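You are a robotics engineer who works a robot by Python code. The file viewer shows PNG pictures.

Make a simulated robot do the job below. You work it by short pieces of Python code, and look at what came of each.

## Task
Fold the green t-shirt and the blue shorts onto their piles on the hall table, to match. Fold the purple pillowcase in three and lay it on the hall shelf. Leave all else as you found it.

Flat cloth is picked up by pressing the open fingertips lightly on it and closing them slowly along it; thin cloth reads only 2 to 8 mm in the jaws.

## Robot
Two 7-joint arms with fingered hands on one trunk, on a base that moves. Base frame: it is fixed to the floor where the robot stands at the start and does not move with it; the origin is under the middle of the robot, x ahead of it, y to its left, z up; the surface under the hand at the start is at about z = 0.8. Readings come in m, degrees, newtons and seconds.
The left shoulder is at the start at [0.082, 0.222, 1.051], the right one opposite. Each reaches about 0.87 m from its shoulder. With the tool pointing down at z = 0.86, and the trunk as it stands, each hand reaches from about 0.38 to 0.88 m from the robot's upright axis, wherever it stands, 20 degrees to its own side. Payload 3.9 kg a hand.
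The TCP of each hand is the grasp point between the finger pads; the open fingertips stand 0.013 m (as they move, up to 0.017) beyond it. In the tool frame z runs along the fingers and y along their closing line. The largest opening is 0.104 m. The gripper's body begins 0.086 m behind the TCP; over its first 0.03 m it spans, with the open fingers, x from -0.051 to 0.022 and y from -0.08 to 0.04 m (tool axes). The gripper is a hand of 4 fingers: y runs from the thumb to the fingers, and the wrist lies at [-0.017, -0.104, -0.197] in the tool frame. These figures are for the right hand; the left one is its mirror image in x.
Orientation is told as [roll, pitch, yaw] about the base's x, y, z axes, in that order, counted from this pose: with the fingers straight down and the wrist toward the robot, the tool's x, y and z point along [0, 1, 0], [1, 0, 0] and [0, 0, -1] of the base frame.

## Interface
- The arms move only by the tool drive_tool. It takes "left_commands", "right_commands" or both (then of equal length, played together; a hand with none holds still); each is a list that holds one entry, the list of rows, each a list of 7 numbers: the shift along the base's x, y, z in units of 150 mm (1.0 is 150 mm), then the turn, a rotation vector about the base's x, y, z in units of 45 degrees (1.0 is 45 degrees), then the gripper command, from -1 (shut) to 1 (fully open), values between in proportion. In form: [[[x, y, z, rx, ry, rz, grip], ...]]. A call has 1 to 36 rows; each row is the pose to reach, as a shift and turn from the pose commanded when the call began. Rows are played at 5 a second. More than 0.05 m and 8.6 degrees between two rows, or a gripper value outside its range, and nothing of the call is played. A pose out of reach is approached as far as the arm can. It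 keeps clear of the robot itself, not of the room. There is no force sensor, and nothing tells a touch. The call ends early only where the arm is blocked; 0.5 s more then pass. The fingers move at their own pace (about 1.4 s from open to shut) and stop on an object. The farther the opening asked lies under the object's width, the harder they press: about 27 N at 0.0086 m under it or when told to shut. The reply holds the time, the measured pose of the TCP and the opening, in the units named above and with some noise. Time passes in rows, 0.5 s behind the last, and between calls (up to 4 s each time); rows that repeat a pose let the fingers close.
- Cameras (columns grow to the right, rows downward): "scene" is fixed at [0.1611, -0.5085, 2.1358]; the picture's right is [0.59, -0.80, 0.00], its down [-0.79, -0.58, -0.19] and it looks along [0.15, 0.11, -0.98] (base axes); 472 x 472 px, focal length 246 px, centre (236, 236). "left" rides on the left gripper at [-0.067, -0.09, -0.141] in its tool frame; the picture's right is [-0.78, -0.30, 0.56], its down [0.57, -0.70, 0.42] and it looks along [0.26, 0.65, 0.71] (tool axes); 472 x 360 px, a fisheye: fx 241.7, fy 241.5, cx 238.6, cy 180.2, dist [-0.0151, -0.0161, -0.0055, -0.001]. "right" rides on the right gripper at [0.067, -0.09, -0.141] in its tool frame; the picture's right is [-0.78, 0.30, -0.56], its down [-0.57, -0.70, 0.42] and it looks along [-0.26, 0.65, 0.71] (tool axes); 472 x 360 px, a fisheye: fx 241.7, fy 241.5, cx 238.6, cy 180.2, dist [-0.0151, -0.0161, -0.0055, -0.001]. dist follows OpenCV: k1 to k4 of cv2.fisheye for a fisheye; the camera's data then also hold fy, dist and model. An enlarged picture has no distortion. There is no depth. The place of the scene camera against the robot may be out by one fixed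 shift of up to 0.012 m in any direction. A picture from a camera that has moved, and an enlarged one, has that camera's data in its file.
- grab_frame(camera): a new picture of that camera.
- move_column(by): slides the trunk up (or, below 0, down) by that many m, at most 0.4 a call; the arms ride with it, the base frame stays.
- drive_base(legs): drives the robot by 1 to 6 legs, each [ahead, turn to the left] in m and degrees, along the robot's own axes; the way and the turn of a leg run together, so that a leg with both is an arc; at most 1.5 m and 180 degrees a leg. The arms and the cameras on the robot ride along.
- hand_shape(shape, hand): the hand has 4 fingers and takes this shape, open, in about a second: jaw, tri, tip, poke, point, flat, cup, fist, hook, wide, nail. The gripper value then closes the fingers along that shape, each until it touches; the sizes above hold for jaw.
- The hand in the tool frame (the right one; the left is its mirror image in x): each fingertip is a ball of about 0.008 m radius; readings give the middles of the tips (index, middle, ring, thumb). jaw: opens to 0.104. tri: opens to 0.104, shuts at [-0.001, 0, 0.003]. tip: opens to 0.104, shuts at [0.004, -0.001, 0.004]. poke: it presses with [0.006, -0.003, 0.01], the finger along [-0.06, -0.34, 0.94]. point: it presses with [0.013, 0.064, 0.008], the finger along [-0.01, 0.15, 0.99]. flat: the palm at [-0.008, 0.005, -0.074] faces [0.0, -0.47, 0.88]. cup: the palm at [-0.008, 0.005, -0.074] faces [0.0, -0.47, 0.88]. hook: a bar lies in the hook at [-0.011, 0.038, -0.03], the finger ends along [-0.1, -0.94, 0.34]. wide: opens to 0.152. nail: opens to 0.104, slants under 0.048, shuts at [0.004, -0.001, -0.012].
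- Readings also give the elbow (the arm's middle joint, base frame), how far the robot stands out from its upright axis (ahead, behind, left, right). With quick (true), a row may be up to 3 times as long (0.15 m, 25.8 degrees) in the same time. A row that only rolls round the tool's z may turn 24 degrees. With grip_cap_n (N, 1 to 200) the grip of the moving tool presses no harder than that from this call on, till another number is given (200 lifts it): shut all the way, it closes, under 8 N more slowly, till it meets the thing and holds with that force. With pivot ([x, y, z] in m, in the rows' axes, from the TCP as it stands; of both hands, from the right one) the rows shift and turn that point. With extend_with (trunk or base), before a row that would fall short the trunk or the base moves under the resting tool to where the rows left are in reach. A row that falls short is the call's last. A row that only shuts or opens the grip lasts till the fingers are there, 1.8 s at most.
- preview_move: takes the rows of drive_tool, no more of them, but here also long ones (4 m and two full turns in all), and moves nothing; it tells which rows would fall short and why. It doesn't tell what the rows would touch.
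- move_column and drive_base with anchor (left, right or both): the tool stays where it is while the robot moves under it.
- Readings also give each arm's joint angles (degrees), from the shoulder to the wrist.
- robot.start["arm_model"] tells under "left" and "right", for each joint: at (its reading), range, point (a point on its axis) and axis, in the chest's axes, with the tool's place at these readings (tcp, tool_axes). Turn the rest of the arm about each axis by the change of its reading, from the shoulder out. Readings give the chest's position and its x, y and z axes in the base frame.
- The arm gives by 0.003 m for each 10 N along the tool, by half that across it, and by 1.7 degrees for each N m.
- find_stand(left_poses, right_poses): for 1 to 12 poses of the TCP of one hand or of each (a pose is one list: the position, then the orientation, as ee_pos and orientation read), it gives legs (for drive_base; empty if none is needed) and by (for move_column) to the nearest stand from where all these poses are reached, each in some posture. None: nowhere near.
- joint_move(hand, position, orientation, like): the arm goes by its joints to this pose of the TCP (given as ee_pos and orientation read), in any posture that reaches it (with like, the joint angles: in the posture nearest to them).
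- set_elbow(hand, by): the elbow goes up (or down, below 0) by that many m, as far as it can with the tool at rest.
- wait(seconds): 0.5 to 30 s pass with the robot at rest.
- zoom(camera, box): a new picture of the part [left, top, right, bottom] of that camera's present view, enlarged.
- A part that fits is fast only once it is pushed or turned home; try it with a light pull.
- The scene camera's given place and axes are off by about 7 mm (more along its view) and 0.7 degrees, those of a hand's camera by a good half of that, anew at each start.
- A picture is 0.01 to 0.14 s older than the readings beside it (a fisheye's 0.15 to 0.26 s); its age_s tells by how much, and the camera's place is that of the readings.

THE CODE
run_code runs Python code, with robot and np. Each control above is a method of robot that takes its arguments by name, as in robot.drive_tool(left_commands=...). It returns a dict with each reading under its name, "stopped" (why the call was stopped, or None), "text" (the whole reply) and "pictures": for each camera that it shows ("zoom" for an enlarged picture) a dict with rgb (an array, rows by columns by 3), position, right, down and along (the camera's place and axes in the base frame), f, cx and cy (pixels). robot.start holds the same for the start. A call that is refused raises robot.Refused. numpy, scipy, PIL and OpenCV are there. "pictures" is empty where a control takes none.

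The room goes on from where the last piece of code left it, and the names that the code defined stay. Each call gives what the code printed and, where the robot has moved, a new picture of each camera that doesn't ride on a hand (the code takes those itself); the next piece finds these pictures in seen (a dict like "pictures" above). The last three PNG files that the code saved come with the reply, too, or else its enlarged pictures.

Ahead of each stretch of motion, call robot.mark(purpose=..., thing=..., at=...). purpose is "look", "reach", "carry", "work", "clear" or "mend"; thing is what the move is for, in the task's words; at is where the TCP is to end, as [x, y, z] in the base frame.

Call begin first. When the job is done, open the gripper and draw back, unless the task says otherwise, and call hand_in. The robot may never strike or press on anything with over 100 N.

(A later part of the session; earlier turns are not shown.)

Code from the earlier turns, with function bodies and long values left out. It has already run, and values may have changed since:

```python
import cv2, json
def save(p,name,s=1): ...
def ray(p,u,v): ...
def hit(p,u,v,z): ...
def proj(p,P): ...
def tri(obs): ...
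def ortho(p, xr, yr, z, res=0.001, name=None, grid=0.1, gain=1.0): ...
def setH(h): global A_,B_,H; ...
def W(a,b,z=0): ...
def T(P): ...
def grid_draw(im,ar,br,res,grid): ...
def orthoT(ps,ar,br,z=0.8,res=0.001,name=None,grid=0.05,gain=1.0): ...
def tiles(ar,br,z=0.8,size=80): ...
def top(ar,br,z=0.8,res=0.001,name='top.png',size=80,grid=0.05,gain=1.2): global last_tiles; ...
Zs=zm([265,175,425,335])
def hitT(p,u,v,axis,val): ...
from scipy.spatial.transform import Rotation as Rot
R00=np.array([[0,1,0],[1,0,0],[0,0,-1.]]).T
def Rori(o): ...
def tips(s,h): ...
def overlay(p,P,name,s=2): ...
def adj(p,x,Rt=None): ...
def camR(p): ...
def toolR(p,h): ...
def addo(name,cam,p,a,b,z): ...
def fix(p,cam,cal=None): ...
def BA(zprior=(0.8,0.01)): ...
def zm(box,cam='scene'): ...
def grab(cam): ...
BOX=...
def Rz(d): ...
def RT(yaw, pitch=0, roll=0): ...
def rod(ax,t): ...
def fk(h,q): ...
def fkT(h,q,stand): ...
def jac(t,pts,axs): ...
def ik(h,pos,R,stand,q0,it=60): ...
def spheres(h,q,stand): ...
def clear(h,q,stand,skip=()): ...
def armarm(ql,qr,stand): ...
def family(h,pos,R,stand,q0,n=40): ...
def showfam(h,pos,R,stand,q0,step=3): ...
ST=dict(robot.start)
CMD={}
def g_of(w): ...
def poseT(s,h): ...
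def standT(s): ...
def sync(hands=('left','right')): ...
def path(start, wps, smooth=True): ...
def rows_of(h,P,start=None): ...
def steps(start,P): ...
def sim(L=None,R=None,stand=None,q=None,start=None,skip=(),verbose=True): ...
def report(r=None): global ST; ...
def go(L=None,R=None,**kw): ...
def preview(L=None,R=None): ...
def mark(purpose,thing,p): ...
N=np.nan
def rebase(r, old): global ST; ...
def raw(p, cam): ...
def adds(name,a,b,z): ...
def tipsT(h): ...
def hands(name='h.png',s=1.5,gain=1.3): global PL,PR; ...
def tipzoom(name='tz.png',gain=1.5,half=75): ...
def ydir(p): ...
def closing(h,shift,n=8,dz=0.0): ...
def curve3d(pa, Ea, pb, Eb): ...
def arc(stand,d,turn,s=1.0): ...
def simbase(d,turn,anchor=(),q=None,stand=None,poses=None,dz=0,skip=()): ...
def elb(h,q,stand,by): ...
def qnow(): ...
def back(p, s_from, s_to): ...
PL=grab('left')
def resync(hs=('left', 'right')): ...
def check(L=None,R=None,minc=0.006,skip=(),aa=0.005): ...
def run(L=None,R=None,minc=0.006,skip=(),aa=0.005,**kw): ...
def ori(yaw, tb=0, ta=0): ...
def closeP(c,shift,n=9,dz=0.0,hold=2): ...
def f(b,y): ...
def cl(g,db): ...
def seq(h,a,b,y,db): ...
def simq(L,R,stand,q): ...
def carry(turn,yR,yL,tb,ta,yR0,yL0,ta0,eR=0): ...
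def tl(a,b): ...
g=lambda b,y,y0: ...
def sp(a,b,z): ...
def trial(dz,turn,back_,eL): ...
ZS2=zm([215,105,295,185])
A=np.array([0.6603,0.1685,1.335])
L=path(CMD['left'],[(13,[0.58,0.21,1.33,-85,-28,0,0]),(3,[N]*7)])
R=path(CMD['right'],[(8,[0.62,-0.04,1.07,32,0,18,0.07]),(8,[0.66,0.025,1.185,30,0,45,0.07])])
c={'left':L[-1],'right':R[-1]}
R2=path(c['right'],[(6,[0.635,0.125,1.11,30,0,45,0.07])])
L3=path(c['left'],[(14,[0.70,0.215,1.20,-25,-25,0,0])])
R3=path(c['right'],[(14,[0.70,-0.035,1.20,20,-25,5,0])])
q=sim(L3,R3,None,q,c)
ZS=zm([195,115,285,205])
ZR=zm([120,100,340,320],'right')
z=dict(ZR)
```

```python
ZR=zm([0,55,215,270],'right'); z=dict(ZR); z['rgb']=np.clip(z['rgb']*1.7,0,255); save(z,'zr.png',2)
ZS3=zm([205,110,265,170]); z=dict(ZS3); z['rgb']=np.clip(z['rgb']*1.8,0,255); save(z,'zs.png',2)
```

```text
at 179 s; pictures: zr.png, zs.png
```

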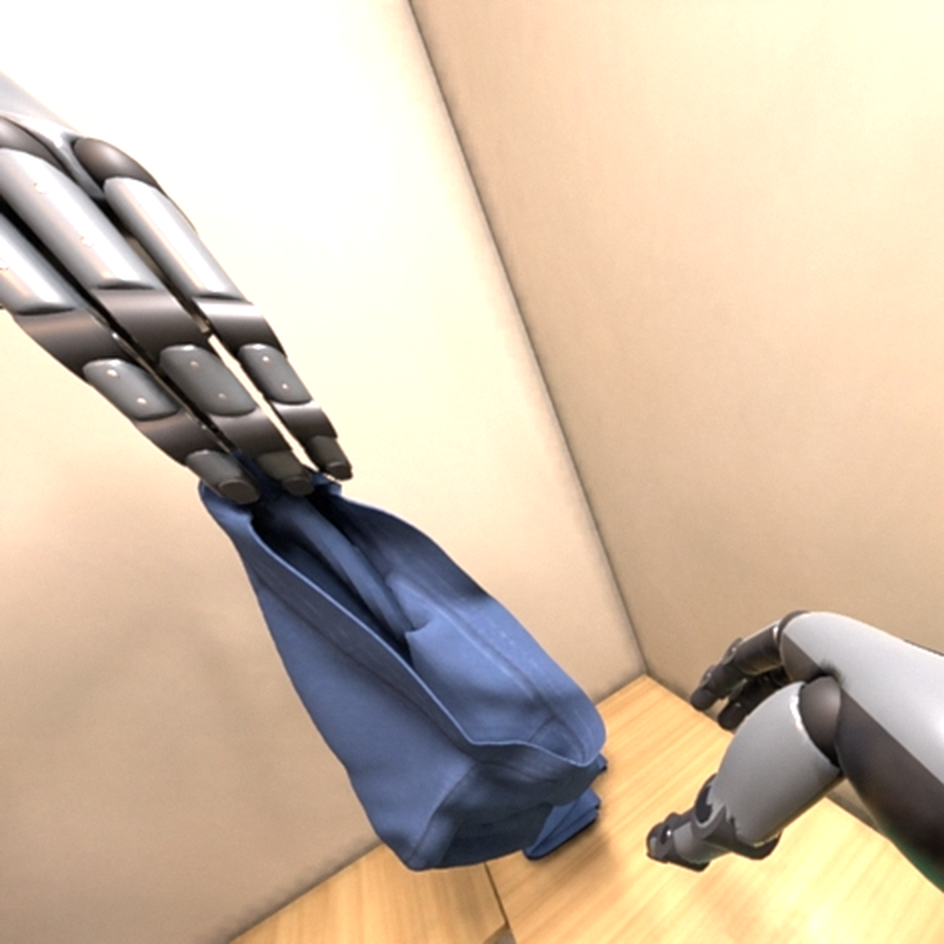

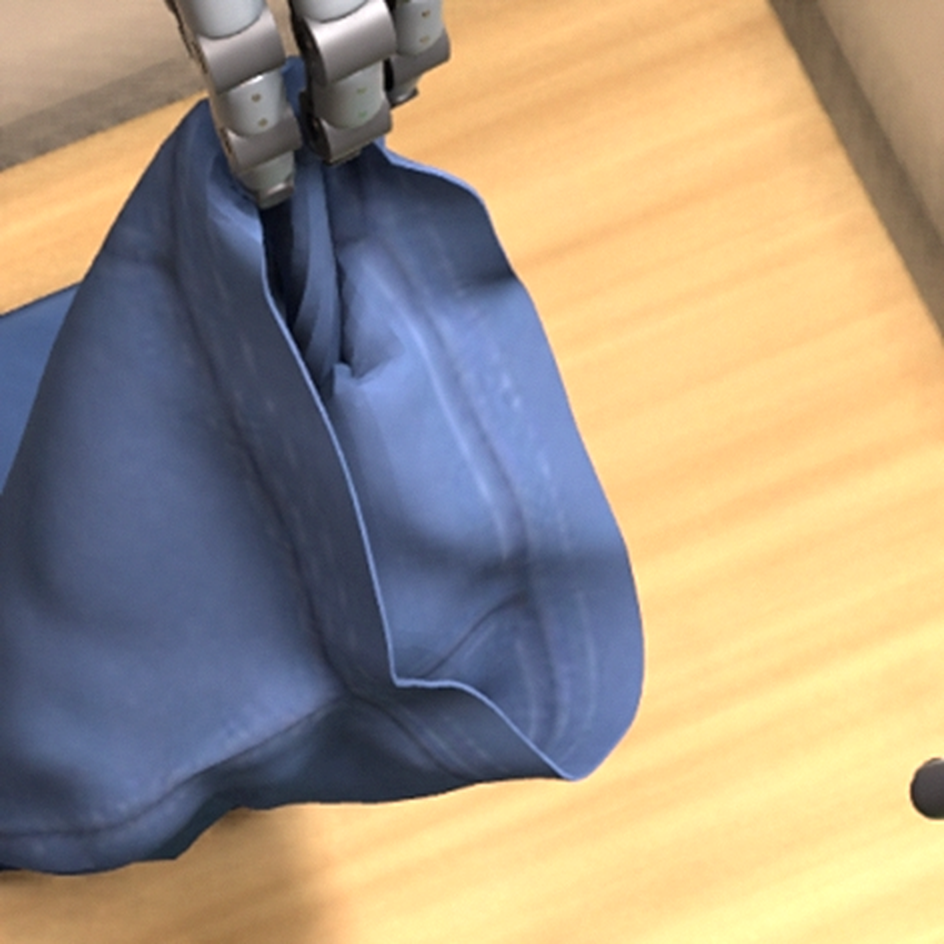

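```python
def t2(pa,a,pb,b,s=2): X,e=tri([(pa,a[0]/s,a[1]/s),(pb,b[0]/s,b[1]/s)]); return np.round(T(X),3),round(e[0],4)
print('kink',t2(ZS3,(396,682),ZR,(470,743)))
print('tip',t2(ZS3,(572,779),ZR,(582,765)))
print('S3 band',t2(ZS3,(526,600),ZR,(552,716)))
print('far dent',t2(ZS3,(516,275),ZR,(487,593)))
print('near top',t2(ZS3,(262,240),ZR,(250,527)))
print('kink band',t2(ZS3,(345,697),ZR,(477,765)))
def c3(pa,Ea,pb,Eb,s=2):
    Eb=np.array(Eb,float)/s; t=np.linspace(0,len(Eb)-1,300); D=np.c_[np.interp(t,range(len(Eb)),Eb[:,0]),np.interp(t,range(len(Eb)),Eb[:,1])]; out=[]
    for u,v in Ea:
        best=min((tri([(pa,u/s,v/s),(pb,x,y)]) for x,y in D),key=lambda r:r[1][0]); out.append(T(best[0]))
    out=np.array(out); print(np.round(out,3),np.round(np.r_[0,np.cumsum(np.linalg.norm(np.diff(out,axis=0),axis=1))],3)); return out
near=c3(ZS3,[(262,240),(275,310),(320,410),(355,510),(380,610),(396,682)],ZR,[(250,510),(255,540),(300,575),(370,630),(420,680),(470,743)])
far=c3(ZS3,[(385,150),(470,185),(516,275),(575,420),(630,560),(644,660),(615,740),(572,779)],ZR,[(340,495),(400,517),(440,545),(487,593),(540,645),(590,700),(606,735),(600,752),(582,765)])
```

```text
kink (array([0.573, 0.142, 1.192]), 0.0002)
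tip (array([0.617, 0.125, 1.134]), 0.0001)
S3 band (array([0.622, 0.168, 1.157]), 0.0)
far dent (array([0.636, 0.202, 1.249]), 0.0003)
near top (array([0.566, 0.193, 1.315]), 0.0003)
kink band (array([0.564, 0.158, 1.163]), 0.0008)
[[0.566 0.194 1.314]
 [0.566 0.19  1.293]
 [0.572 0.181 1.261]
 [0.574 0.167 1.236]
 [0.574 0.152 1.211]
 [0.573 0.141 1.193]] [0.    0.022 0.056 0.084 0.113 0.134]
[[0.716 0.503 0.876]
 [0.651 0.268 1.191]
 [0.641 0.216 1.227]
 [0.651 0.199 1.18 ]
 [0.654 0.168 1.156]
 [0.649 0.147 1.139]
 [0.635 0.136 1.124]
 [0.617 0.125 1.134]] [0.    0.399 0.463 0.514 0.553 0.58  0.603 0.626]
at 179 s; pictures: none, as the robot has not moved
```

```python
def eul(R): e=Rot.from_matrix(R@R00.T).as_euler('xyz',degrees=True); return [e[2],e[1],e[0]]
Rg=RT(30,0,45)
for ang in(15,-15):
    R2=Rg@Rot.from_euler('z',ang,degrees=True).as_matrix(); print(ang,np.round(R2.T,2).tolist())
kink=np.array([0.573,0.142,1.192])
for p in [(0.617,0.125,1.134),(0.574,0.152,1.211),(0.574,0.167,1.236),(0.65,0.16,1.15)]: print(np.round(Rg.T@(np.array(p)-kink),3))
print(t2(ZS3,(462,685),ZR,(520,743)))
```

```text
15 [[-0.12, 0.72, 0.68], [0.93, 0.32, -0.18], [-0.35, 0.61, -0.71]]
-15 [[-0.57, 0.46, 0.68], [0.75, 0.64, 0.18], [-0.35, 0.61, -0.71]]
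[-0.067  0.03   0.015]
[ 0.019  0.006 -0.008]
[ 0.046  0.013 -0.016]
[-0.046  0.076  0.013]
(array([0.594, 0.147, 1.168]), 0.0001)
at 179 s; pictures: none, as the robot has not moved
```

```python
resync()
R2=Rg@Rot.from_euler('z',-15,degrees=True).as_matrix()
tg=kink+R2@np.array([0.003,0.003,0.013]); pre=tg-R2[:,2]*0.04
R=path(CMD['right'],[(7,[*pre,*eul(R2),0.04]),(5,[*tg,*eul(R2),0.04])])
mark('reach','blue shorts',tg)
run(None,R)
z=zm([140,140,320,320],'right'); z['rgb']=np.clip(z['rgb']*1.7,0,255); save(z,'zr.png',1.7)
z=zm([205,115,265,175]); z['rgb']=np.clip(z['rgb']*1.8,0,255); save(z,'zs.png',1.7)
```

```text
right n 12 step (0.026, 3.2) err 0.0002 clear (0.079, 'hand-shelf', 0) marg (19, 'j4', 6) q [ 11  38 -10 125  66 -60  32] elb [ 0.35 -0.28  1.16]
  arm-arm (0.109, 'fing-fing', 7)
t 181.4 stand [3.9000e-02 1.2000e-02 2.5338e+01 1.3800e+00]
  left [0.579  0.2102 1.3301] [-85.3 -28.   -0.1] dev [-0.2  0.1  0. ] w 0.0036 q [ 72  31 -32  72 122 -85 -55] elb [0.25 0.43 1.34] (0.136, 'upper-lwall')
  right [0.568  0.1535 1.1838] [ 40.4 -10.6  44.4] dev [-0.9  0.3 -1.6] w 0.0391 q [ 10  38 -10 124  66 -59  31] elb [ 0.34 -0.28  1.15] (0.103, 'upper-handle')
at 182 s; pictures: scene, zr.png, zs.png
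```

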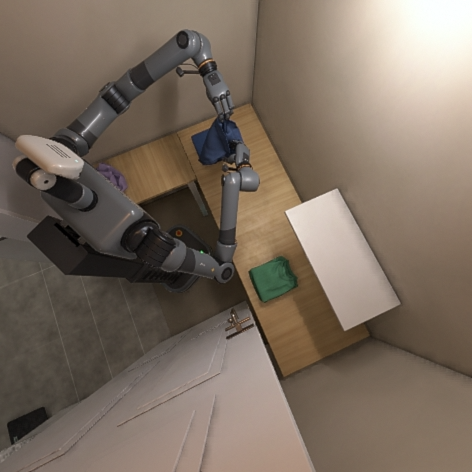

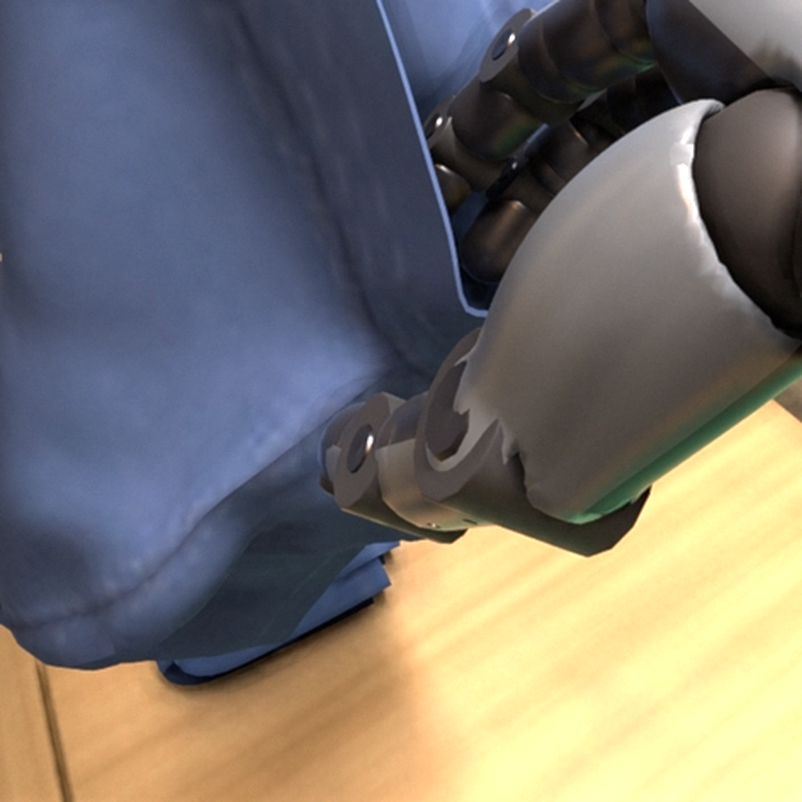

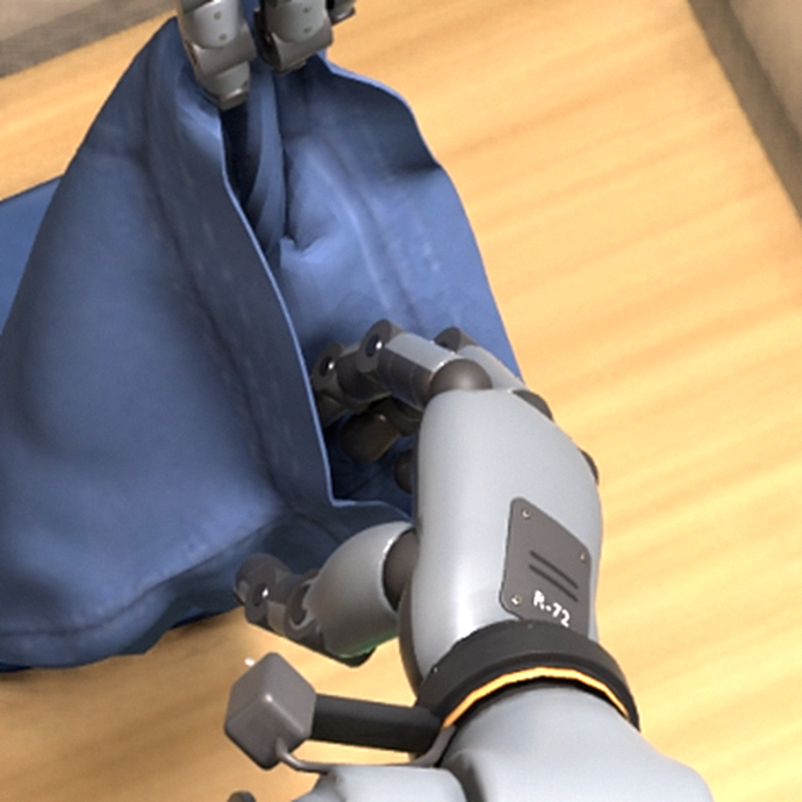

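```python
e=tg+R2[:,2]*0.003
R=path(CMD['right'],[(5,[*e,*eul(R2),0]),(2,[N]*7),(10,[0.60,0.085,1.29,75,-18,10,0])])
L=path(CMD['left'],[(7,[N]*7),(10,[0.585,0.205,1.22,-85,-28,0,0])])
sim(L,R)
c={'left':L[-1],'right':R[-1]}
q=sim(L,R,verbose=False)
L2=path(c['left'],[(4,[0.585,0.215,1.22,-85,-28,0,0.05]),(10,[0.60,0.32,1.16,-35,0,-40,0.06])]); R2_=path(c['right'],[(4,[N]*7),(10,[0.62,0.05,1.31,78,-18,10,0])])
q=sim(L2,R2_,None,q,c)
```

```text
left n 17 step (0.016, 0.0) err 0.0003 clear (0.135, 'upper-lwall', 0) marg (30, 'j6', 0) q [ 64  28 -36  71 118 -81 -64] elb [0.24 0.42 1.3 ]
  right n 17 step (0.019, 6.3) err 0.0002 clear (0.105, 'upper-handle', 0) marg (19, 'j4', 0) q [ 26  52   2 121  88 -77  -3] elb [ 0.42 -0.3   1.24]
  arm-arm (0.049, 'fing-fing', 12)
  left n 14 step (0.017, 9.4) err 0.0003 clear (0.083, 'wrist-lwall', 13) marg (32, 'j6', 4) q [ 70  29 -45  47 114 -83 -23] elb [0.25 0.42 1.33]
  right n 14 step (0.007, 0.4) err 0.0002 clear (0.118, 'upper-bolt', 9) marg (23, 'j4', 0) q [ 28  54   7 115  96 -83 -10] elb [ 0.42 -0.3   1.25]
  arm-arm (0.089, 'fing-fing', 0)
at 182 s; pictures: none, as the robot has not moved
```

```python
Rc=R[:7]; go(None,Rc,grip_cap_n=27)
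mark('work','blue shorts',R[-1])
run(L[7:],R[7:])
hands('h.png',1.5)
z=zm([195,115,285,205]); z['rgb']=np.clip(z['rgb']*1.6,0,255); save(z,'zs.png',1.7)
```

```text
t 185.4 stand [3.9000e-02 1.2000e-02 2.5338e+01 1.3800e+00]
  left [0.579  0.2102 1.33  ] [-85.3 -28.   -0.1] dev [-0.2  0.1 -0.1] w 0.0036 q [ 72  31 -32  72 122 -85 -55] elb [0.25 0.43 1.34] (0.136, 'upper-lwall')
  right [0.5672 0.1544 1.1832] [ 40.4 -10.6  44.4] dev [-0.7 -0.7 -0.1] w 0.0054 q [ 10  38 -10 125  66 -59  31] elb [ 0.34 -0.28  1.16] (0.104, 'upper-handle')
  left n 10 step (0.016, 0.0) err 0.0003 clear (0.135, 'upper-lwall', 0) marg (30, 'j6', 0) q [ 64  28 -36  71 118 -81 -64] elb [0.24 0.42 1.3 ]
  right n 10 step (0.019, 6.3) err 0.0002 clear (0.105, 'upper-handle', 0) marg (19, 'j4', 0) q [ 26  52   2 121  88 -77  -3] elb [ 0.42 -0.3   1.24]
  arm-arm (0.049, 'fing-fing', 5)
t 188.4 stand [3.9000e-02 1.2000e-02 2.5338e+01 1.3800e+00]
  left [0.5854 0.2063 1.2199] [-85.3 -28.   -0.1] dev [ 0.4  1.3 -0.1] w 0.0036 q [ 64  28 -36  70 118 -82 -65] elb [0.24 0.42 1.29] (0.145, 'upper-lwall')
  right [0.6    0.0842 1.29  ] [ 74.6 -18.2  10.5] dev [ 0.  -0.8  0. ] w 0.0033 q [ 25  52   2 121  88 -76  -3] elb [ 0.41 -0.3   1.24] (0.115, 'upper-knob')
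at 190 s; pictures: scene, h.png, zs.png
```

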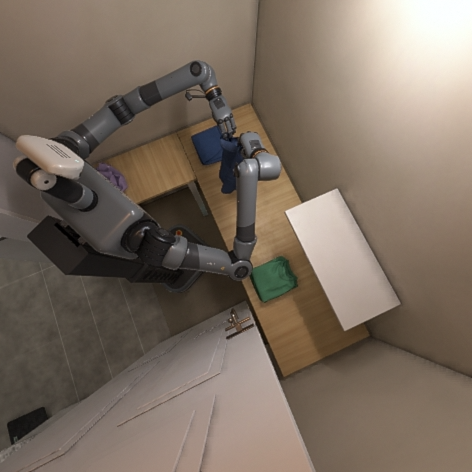

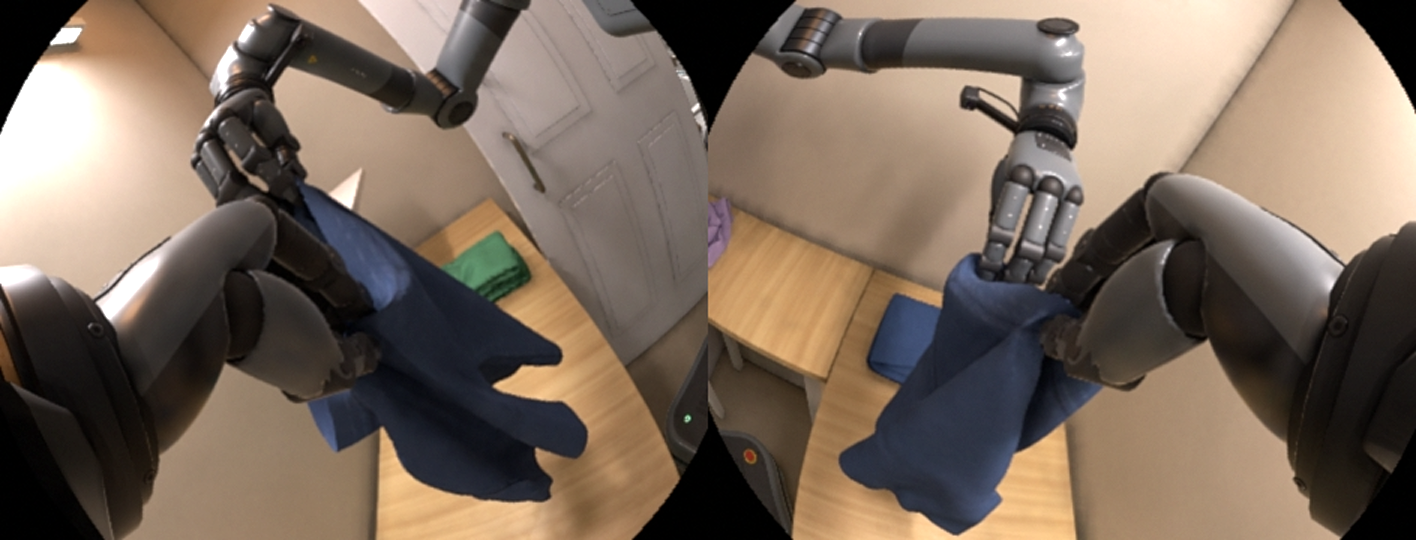

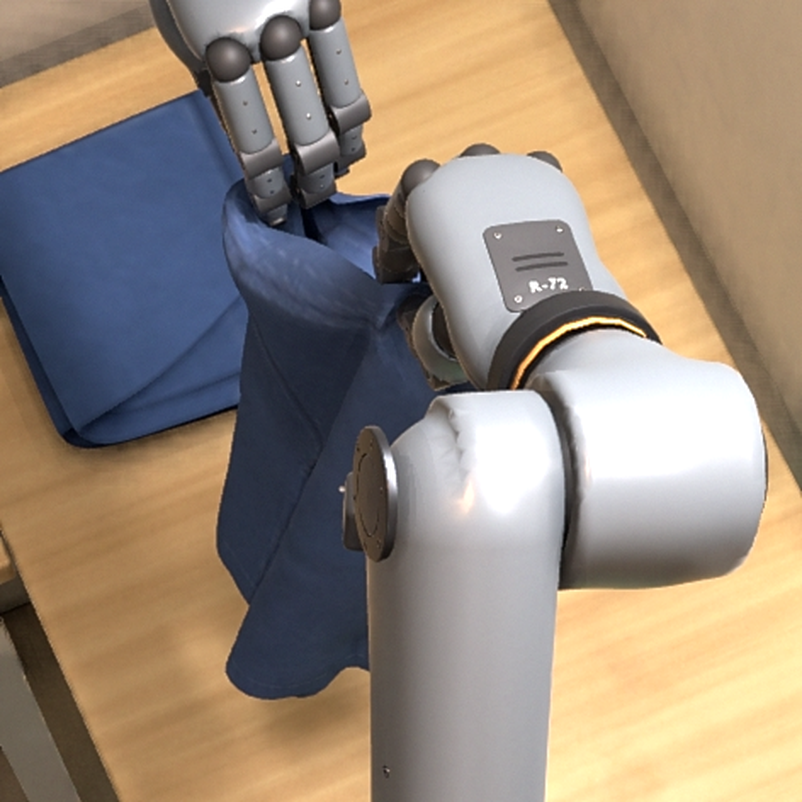

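```python
mark('reach','blue shorts',[0.6,0.18,1.10])
L=path(CMD['left'],[(4,[0.585,0.208,1.222,-85,-28,0,0.035]),(4,[0.585,0.235,1.262,-80,-25,-4,0.05]),(11,[0.62,0.285,1.17,-35,-5,-40,0.06])])
R=path(CMD['right'],[(8,[N]*7),(11,[0.62,0.07,1.32,78,-18,10,0])])
run(L,R)
hands('h.png',1.5)
ZS=zm([185,115,275,205]); z=dict(ZS); z['rgb']=np.clip(z['rgb']*1.7,0,255); save(z,'zs.png',2)
```

```text
left n 19 step (0.016, 6.8) err 0.0003 clear (0.111, 'wrist-lwall', 18) marg (30, 'j6', 7) q [ 70  27 -44  48 115 -79 -23] elb [0.26 0.41 1.32]
  right n 19 step (0.005, 0.4) err 0.0001 clear (0.118, 'upper-knob', 0) marg (22, 'j4', 0) q [ 32  53   4 114  94 -82  -7] elb [ 0.43 -0.29  1.25]
  arm-arm (0.088, 'fing-fing', 0)
t 195.6 stand [3.9000e-02 1.2000e-02 2.5338e+01 1.3800e+00]
  left [0.6201 0.2867 1.1709] [-35.2  -5.3 -40.2] dev [0.1 1.7 0.9] w 0.0609 q [ 70  26 -43  46 114 -79 -24] elb [0.26 0.41 1.32] (0.111, 'wrist-lwall')
  right [0.6211 0.0699 1.3187] [ 77.7 -18.1  10.6] dev [ 1.1 -0.1 -1.3] w 0.0033 q [ 31  53   4 114  94 -82  -8] elb [ 0.43 -0.29  1.25] (0.131, 'upper-bolt')
at 198 s; pictures: scene, h.png, zs.png
```

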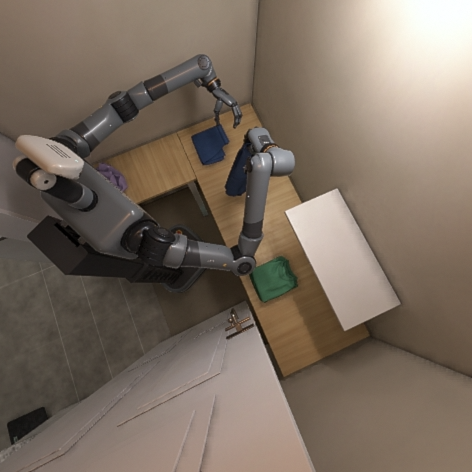

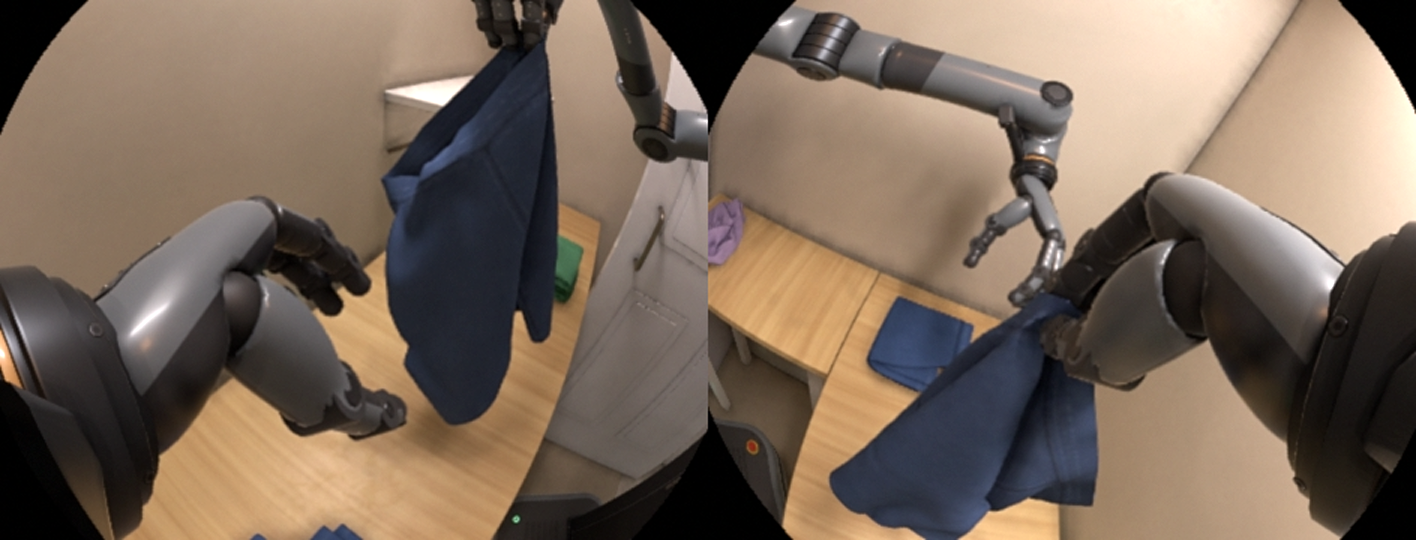

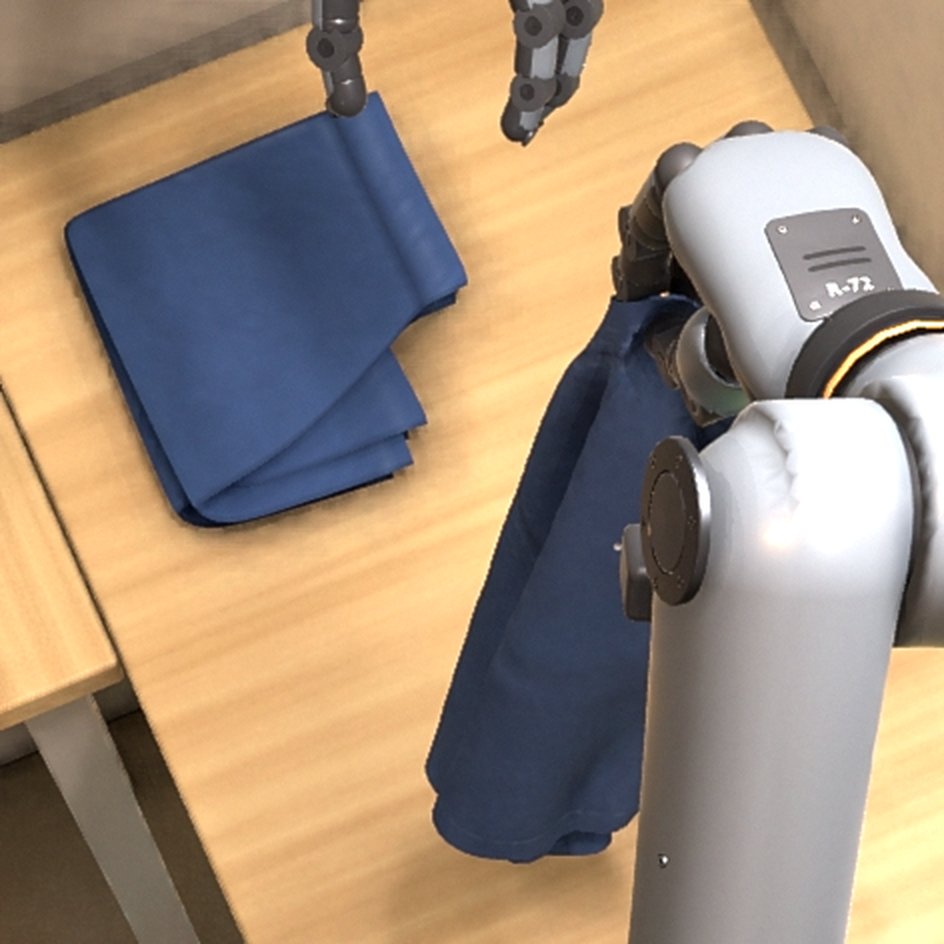

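```python
ZL=zm([235,20,385,170],'left'); z=dict(ZL); z['rgb']=np.clip(z['rgb']*2.2,0,255); save(z,'zl.png',2)
ZR=zm([165,230,295,360],'right'); z=dict(ZR); z['rgb']=np.clip(z['rgb']*2.0,0,255); save(z,'zr.png',2)
print(tl((383,178),(1093,505)))
```

```text
(array([0.759, 0.046, 1.127]), 0.0004)
at 203 s; pictures: zl.png, zr.png
```

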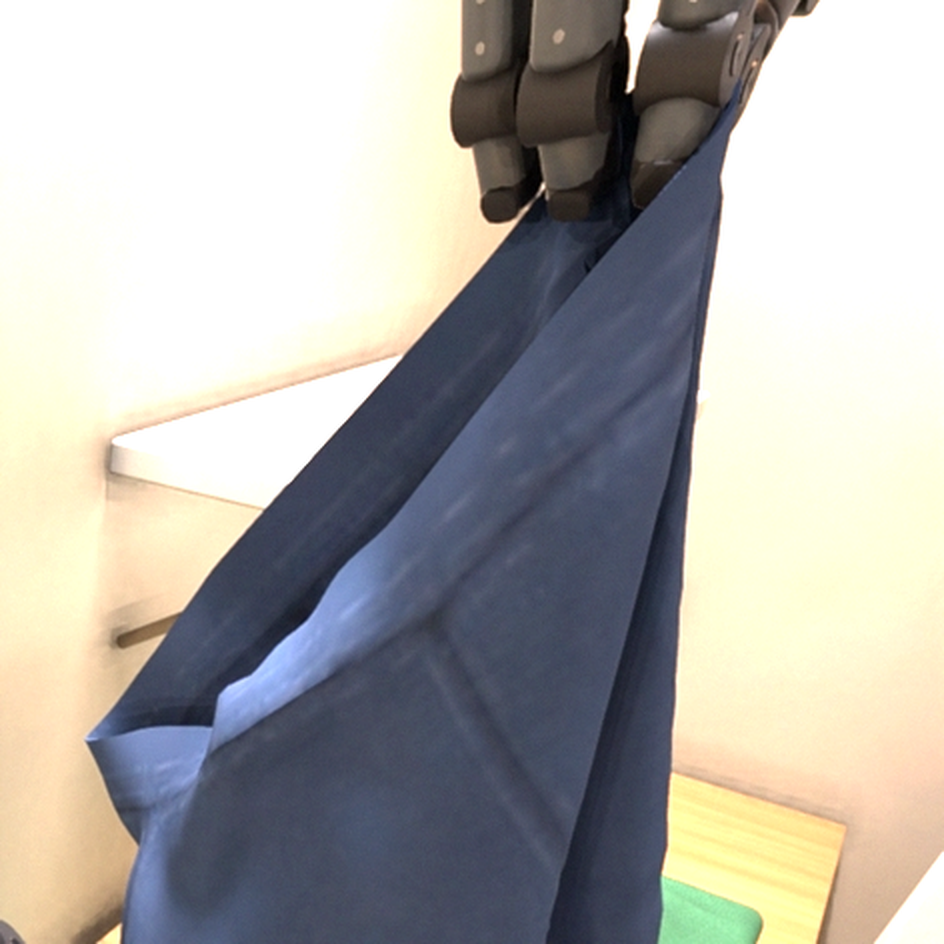

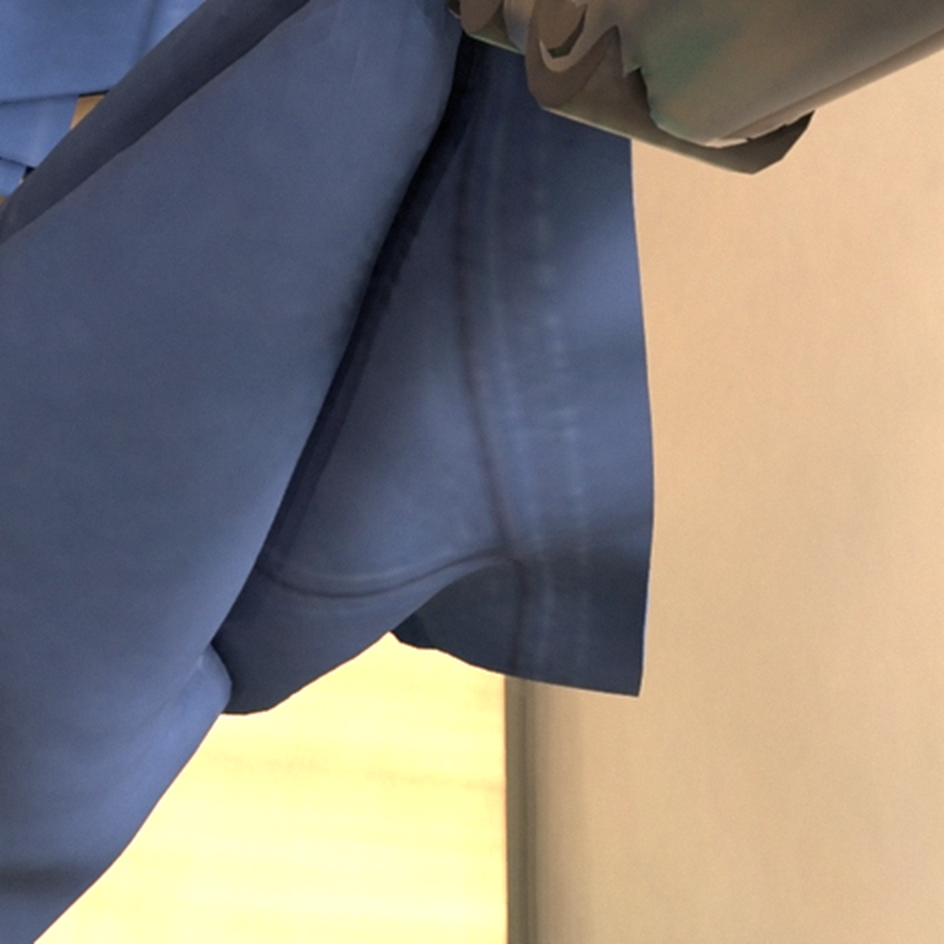

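```python
G=np.array([0.621,0.07,1.315])
farL=[(548,197),(450,305),(330,440),(262,512),(205,580),(150,670),(88,740)]
farR=[(630,130),(636,240),(648,380),(654,480),(650,560),(640,695)]
far=c3(ZR,[(631,145),(636,240),(648,380),(654,480),(650,560),(640,695)],ZL,farL)
print('from grip',np.round(np.linalg.norm(far-G,axis=1),3))
# near panel points on the ray, by distance from the grip
for nm,(u,v) in [('S1rim',(350,560)),('S1band',(435,620)),('bend',(218,698))]:
    o,d=ray(ZL,u/2,v/2); o=T(o); d=T(d)
    print(nm,[(np.round(o+d*t,3).tolist(),round(float(np.linalg.norm(o+d*t-G)),3)) for t in(0.26,0.29,0.32,0.35,0.38,0.41)])
```

```text
[[0.645 0.05  1.308]
 [0.647 0.037 1.307]
 [0.671 0.038 1.272]
 [0.698 0.043 1.232]
 [0.725 0.047 1.189]
 [0.761 0.043 1.125]] [0.    0.013 0.055 0.104 0.154 0.228]
from grip [0.032 0.043 0.073 0.116 0.165 0.238]
S1rim [([0.638, 0.144, 1.243], 0.105), ([0.648, 0.117, 1.234], 0.097), ([0.657, 0.089, 1.226], 0.098), ([0.667, 0.062, 1.218], 0.108), ([0.676, 0.035, 1.209], 0.124), ([0.686, 0.008, 1.201], 0.145)]
S1band [([0.617, 0.14, 1.234], 0.107), ([0.624, 0.113, 1.224], 0.1), ([0.631, 0.085, 1.215], 0.102), ([0.638, 0.057, 1.206], 0.111), ([0.645, 0.03, 1.196], 0.128), ([0.652, 0.002, 1.187], 0.148)]
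bend [([0.656, 0.163, 1.211], 0.144), ([0.667, 0.138, 1.199], 0.143), ([0.678, 0.113, 1.186], 0.147), ([0.69, 0.088, 1.174], 0.158), ([0.701, 0.064, 1.162], 0.173), ([0.713, 0.039, 1.15], 0.191)]
at 203 s; pictures: none, as the robot has not moved
```

```python
def enh(p,name,s=2,g=None):
    im=np.asarray(p['rgb']).astype(float); m=(im[...,2]>im[...,0]+8)
    y=im.mean(2); 
    base=cv2.GaussianBlur(y*m,(0,0),18)/np.maximum(cv2.GaussianBlur(m.astype(float),(0,0),18),1e-3)
    out=im.copy(); k=(110/np.maximum(base,5))[...,None]; o2=im*k; o2=(o2-110)*1.5+110
    out[m]=o2[m]
    save({'rgb':np.clip(out,0,255)},name,s)
ZL2=zm([245,100,315,170],'left'); enh(ZL2,'zl.png')
ZL3=zm([240,110,380,290],'left'); enh(ZL3,'zl3.png')
```

```text
at 208 s; pictures: zl.png, zl3.png
```

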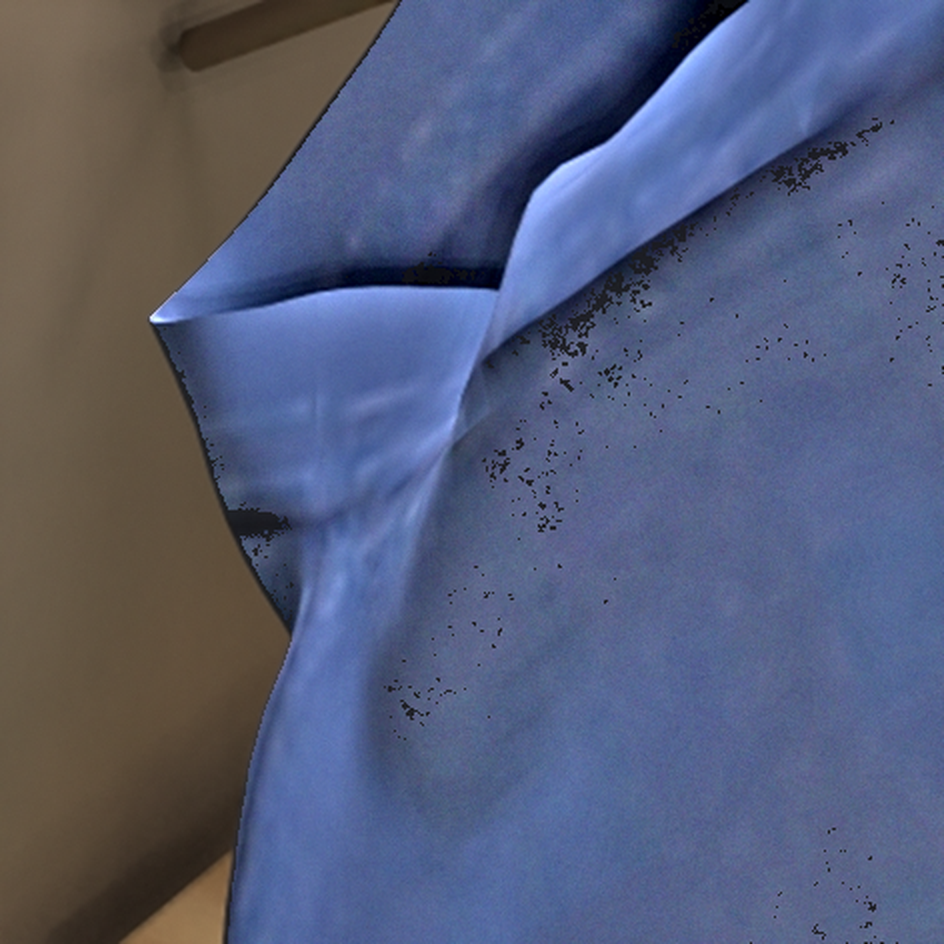

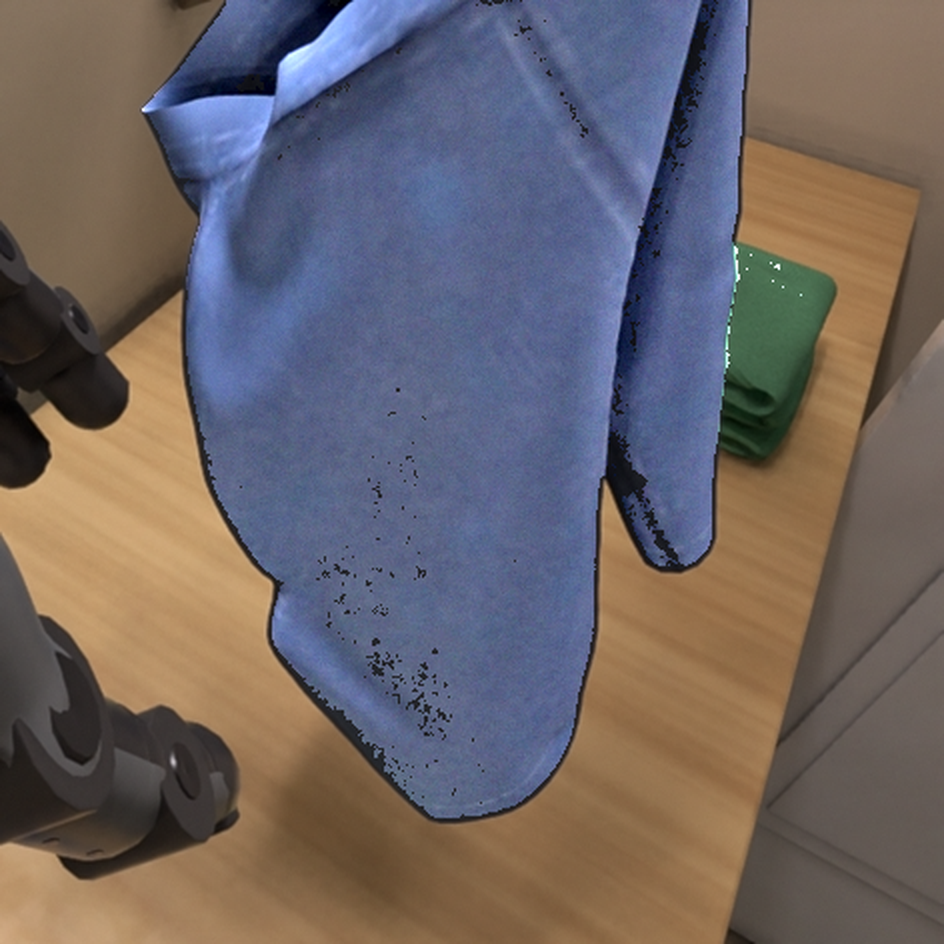

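```python
print('tip band',t2(ZL2,(230,512),ZR,(510,675)),t2(ZL2,(152,320),ZR,(640,695)))
resync()
R=path(CMD['right'],[(12,[0.50,0.0,1.31,125,-18,10,0])])
L=path(CMD['left'],[(12,[0.58,0.215,1.19,-42,-3,-38,0.035])])
q=sim(L,R); c={'left':L[-1],'right':R[-1]}
L2=path(c['left'],[(8,[0.58,0.095,1.12,-45,0,-37,0.035])]); q=sim(L2,None,None,q,c); c['left']=L2[-1]
L3=path(c['left'],[(14,[0.70,0.21,1.20,-55,-15,0,0])]); R3=path(c['right'],[(14,[0.70,-0.05,1.20,70,-15,0,0])]); q=sim(L3,R3,None,q,c)
preview(L,R)
```

```text
tip band (array([0.737, 0.051, 1.102]), 0.0003) (array([0.76 , 0.043, 1.123]), 0.0021)
  left n 12 step (0.01, 0.9) err 0.0003 clear (0.111, 'wrist-lwall', 0) marg (36, 'j6', 0) q [ 66  31 -46  71 113 -76 -12] elb [0.24 0.43 1.31]
  right n 12 step (0.017, 5.8) err 0.0002 clear (0.129, 'upper-bolt', 3) marg (5, 'j6', 11) q [  29   51   11  114  128 -110  -32] elb [ 0.43 -0.29  1.24]
  arm-arm (0.194, 'fing-fing', 8)
  left n 8 step (0.026, 0.8) err 0.0003 clear (0.136, 'upper-lwall', 0) marg (40, 'j6', 0) q [ 66  18 -55  69 106 -67  -8] elb [0.27 0.38 1.29]
  arm-arm (0.126, 'cam-fing', 7)
  left n 14 step (0.02, 4.3) err 0.0003 clear (0.175, 'hand-fwall', 13) marg (41, 'j2', 0) q [ 75  21 -48  59  98 -60 -41] elb [0.28 0.38 1.34]
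  right n 14 step (0.025, 6.2) err 0.0003 clear (0.074, 'upper-knob', 10) marg (6, 'j6', 0) q [ 13  51  12 109  82 -77 -27] elb [ 0.37 -0.33  1.21]
  arm-arm (0.126, 'cam-fing', 0)
every row is in reach
left fingertips at the last pose, as now bent (base frame): [[0.612, -0.136, 1.194], [0.627, -0.13, 1.181], [0.646, -0.124, 1.17], [0.596, -0.06, 1.184]]
right fingertips at the last pose, as now bent (base frame): [[0.426, -0.236, 1.311], [0.444, -0.233, 1.309], [0.464, -0.236, 1.307], [0.435, -0.246, 1.31]]
at 209 s; pictures: scene
```

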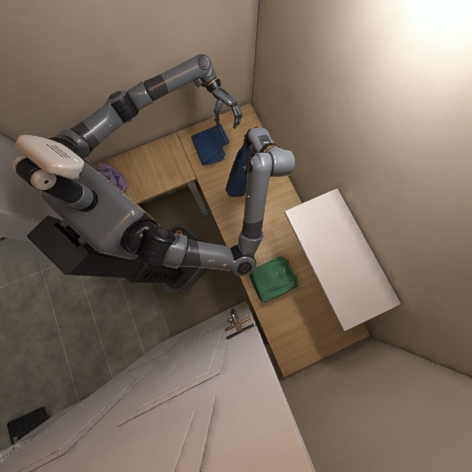

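```python
import inspect
print(CMD)
print(standT(ST))
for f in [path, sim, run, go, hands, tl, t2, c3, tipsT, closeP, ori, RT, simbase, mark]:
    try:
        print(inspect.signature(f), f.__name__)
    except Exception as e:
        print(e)
print(len(L),len(R))
print(L[-1],R[-1])
hands('h.png')
```

```text
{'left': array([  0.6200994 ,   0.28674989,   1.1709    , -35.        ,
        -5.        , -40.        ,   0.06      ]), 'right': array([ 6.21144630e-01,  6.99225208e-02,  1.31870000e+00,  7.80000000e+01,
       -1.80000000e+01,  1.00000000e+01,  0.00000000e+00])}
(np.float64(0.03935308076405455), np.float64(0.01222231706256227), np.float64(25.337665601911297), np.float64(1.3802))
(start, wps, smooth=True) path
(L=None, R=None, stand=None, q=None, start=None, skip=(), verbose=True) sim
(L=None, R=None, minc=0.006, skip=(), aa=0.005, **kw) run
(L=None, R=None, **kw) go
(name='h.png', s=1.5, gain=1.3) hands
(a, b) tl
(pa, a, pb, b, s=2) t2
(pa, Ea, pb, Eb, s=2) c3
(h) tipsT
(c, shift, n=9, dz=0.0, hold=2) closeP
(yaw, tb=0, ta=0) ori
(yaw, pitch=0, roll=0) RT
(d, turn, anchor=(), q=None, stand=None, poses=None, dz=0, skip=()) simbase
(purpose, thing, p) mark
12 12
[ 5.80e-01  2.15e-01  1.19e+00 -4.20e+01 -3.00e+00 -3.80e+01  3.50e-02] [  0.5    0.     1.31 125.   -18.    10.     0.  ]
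at 209 s; pictures: h.png
```

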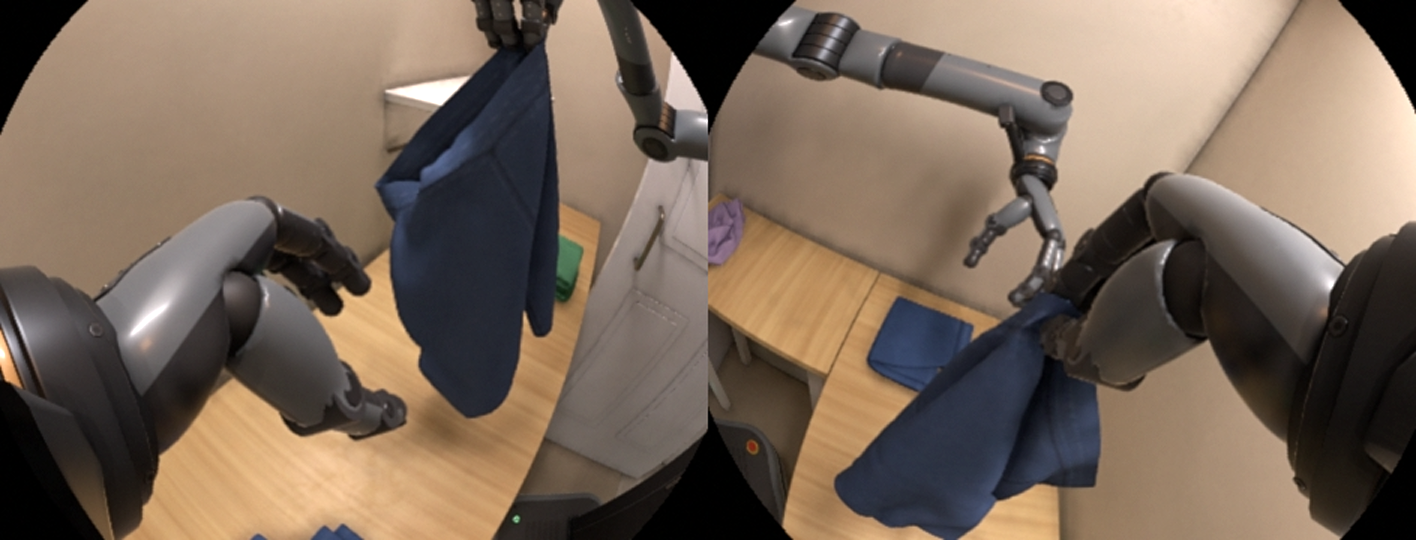

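```python
pz=zm([235,10,405,180],'left'); enh(pz,'z1.png',2)
pr=zm([60,170,290,360],'right'); enh(pr,'z2.png',2)
top((-0.25,0.95),(-0.65,0.65),z=0.8,res=0.0015,name='top.png',size=120,grid=0.1)
```

```text
at 209 s; pictures: z1.png, z2.png, top.png
```

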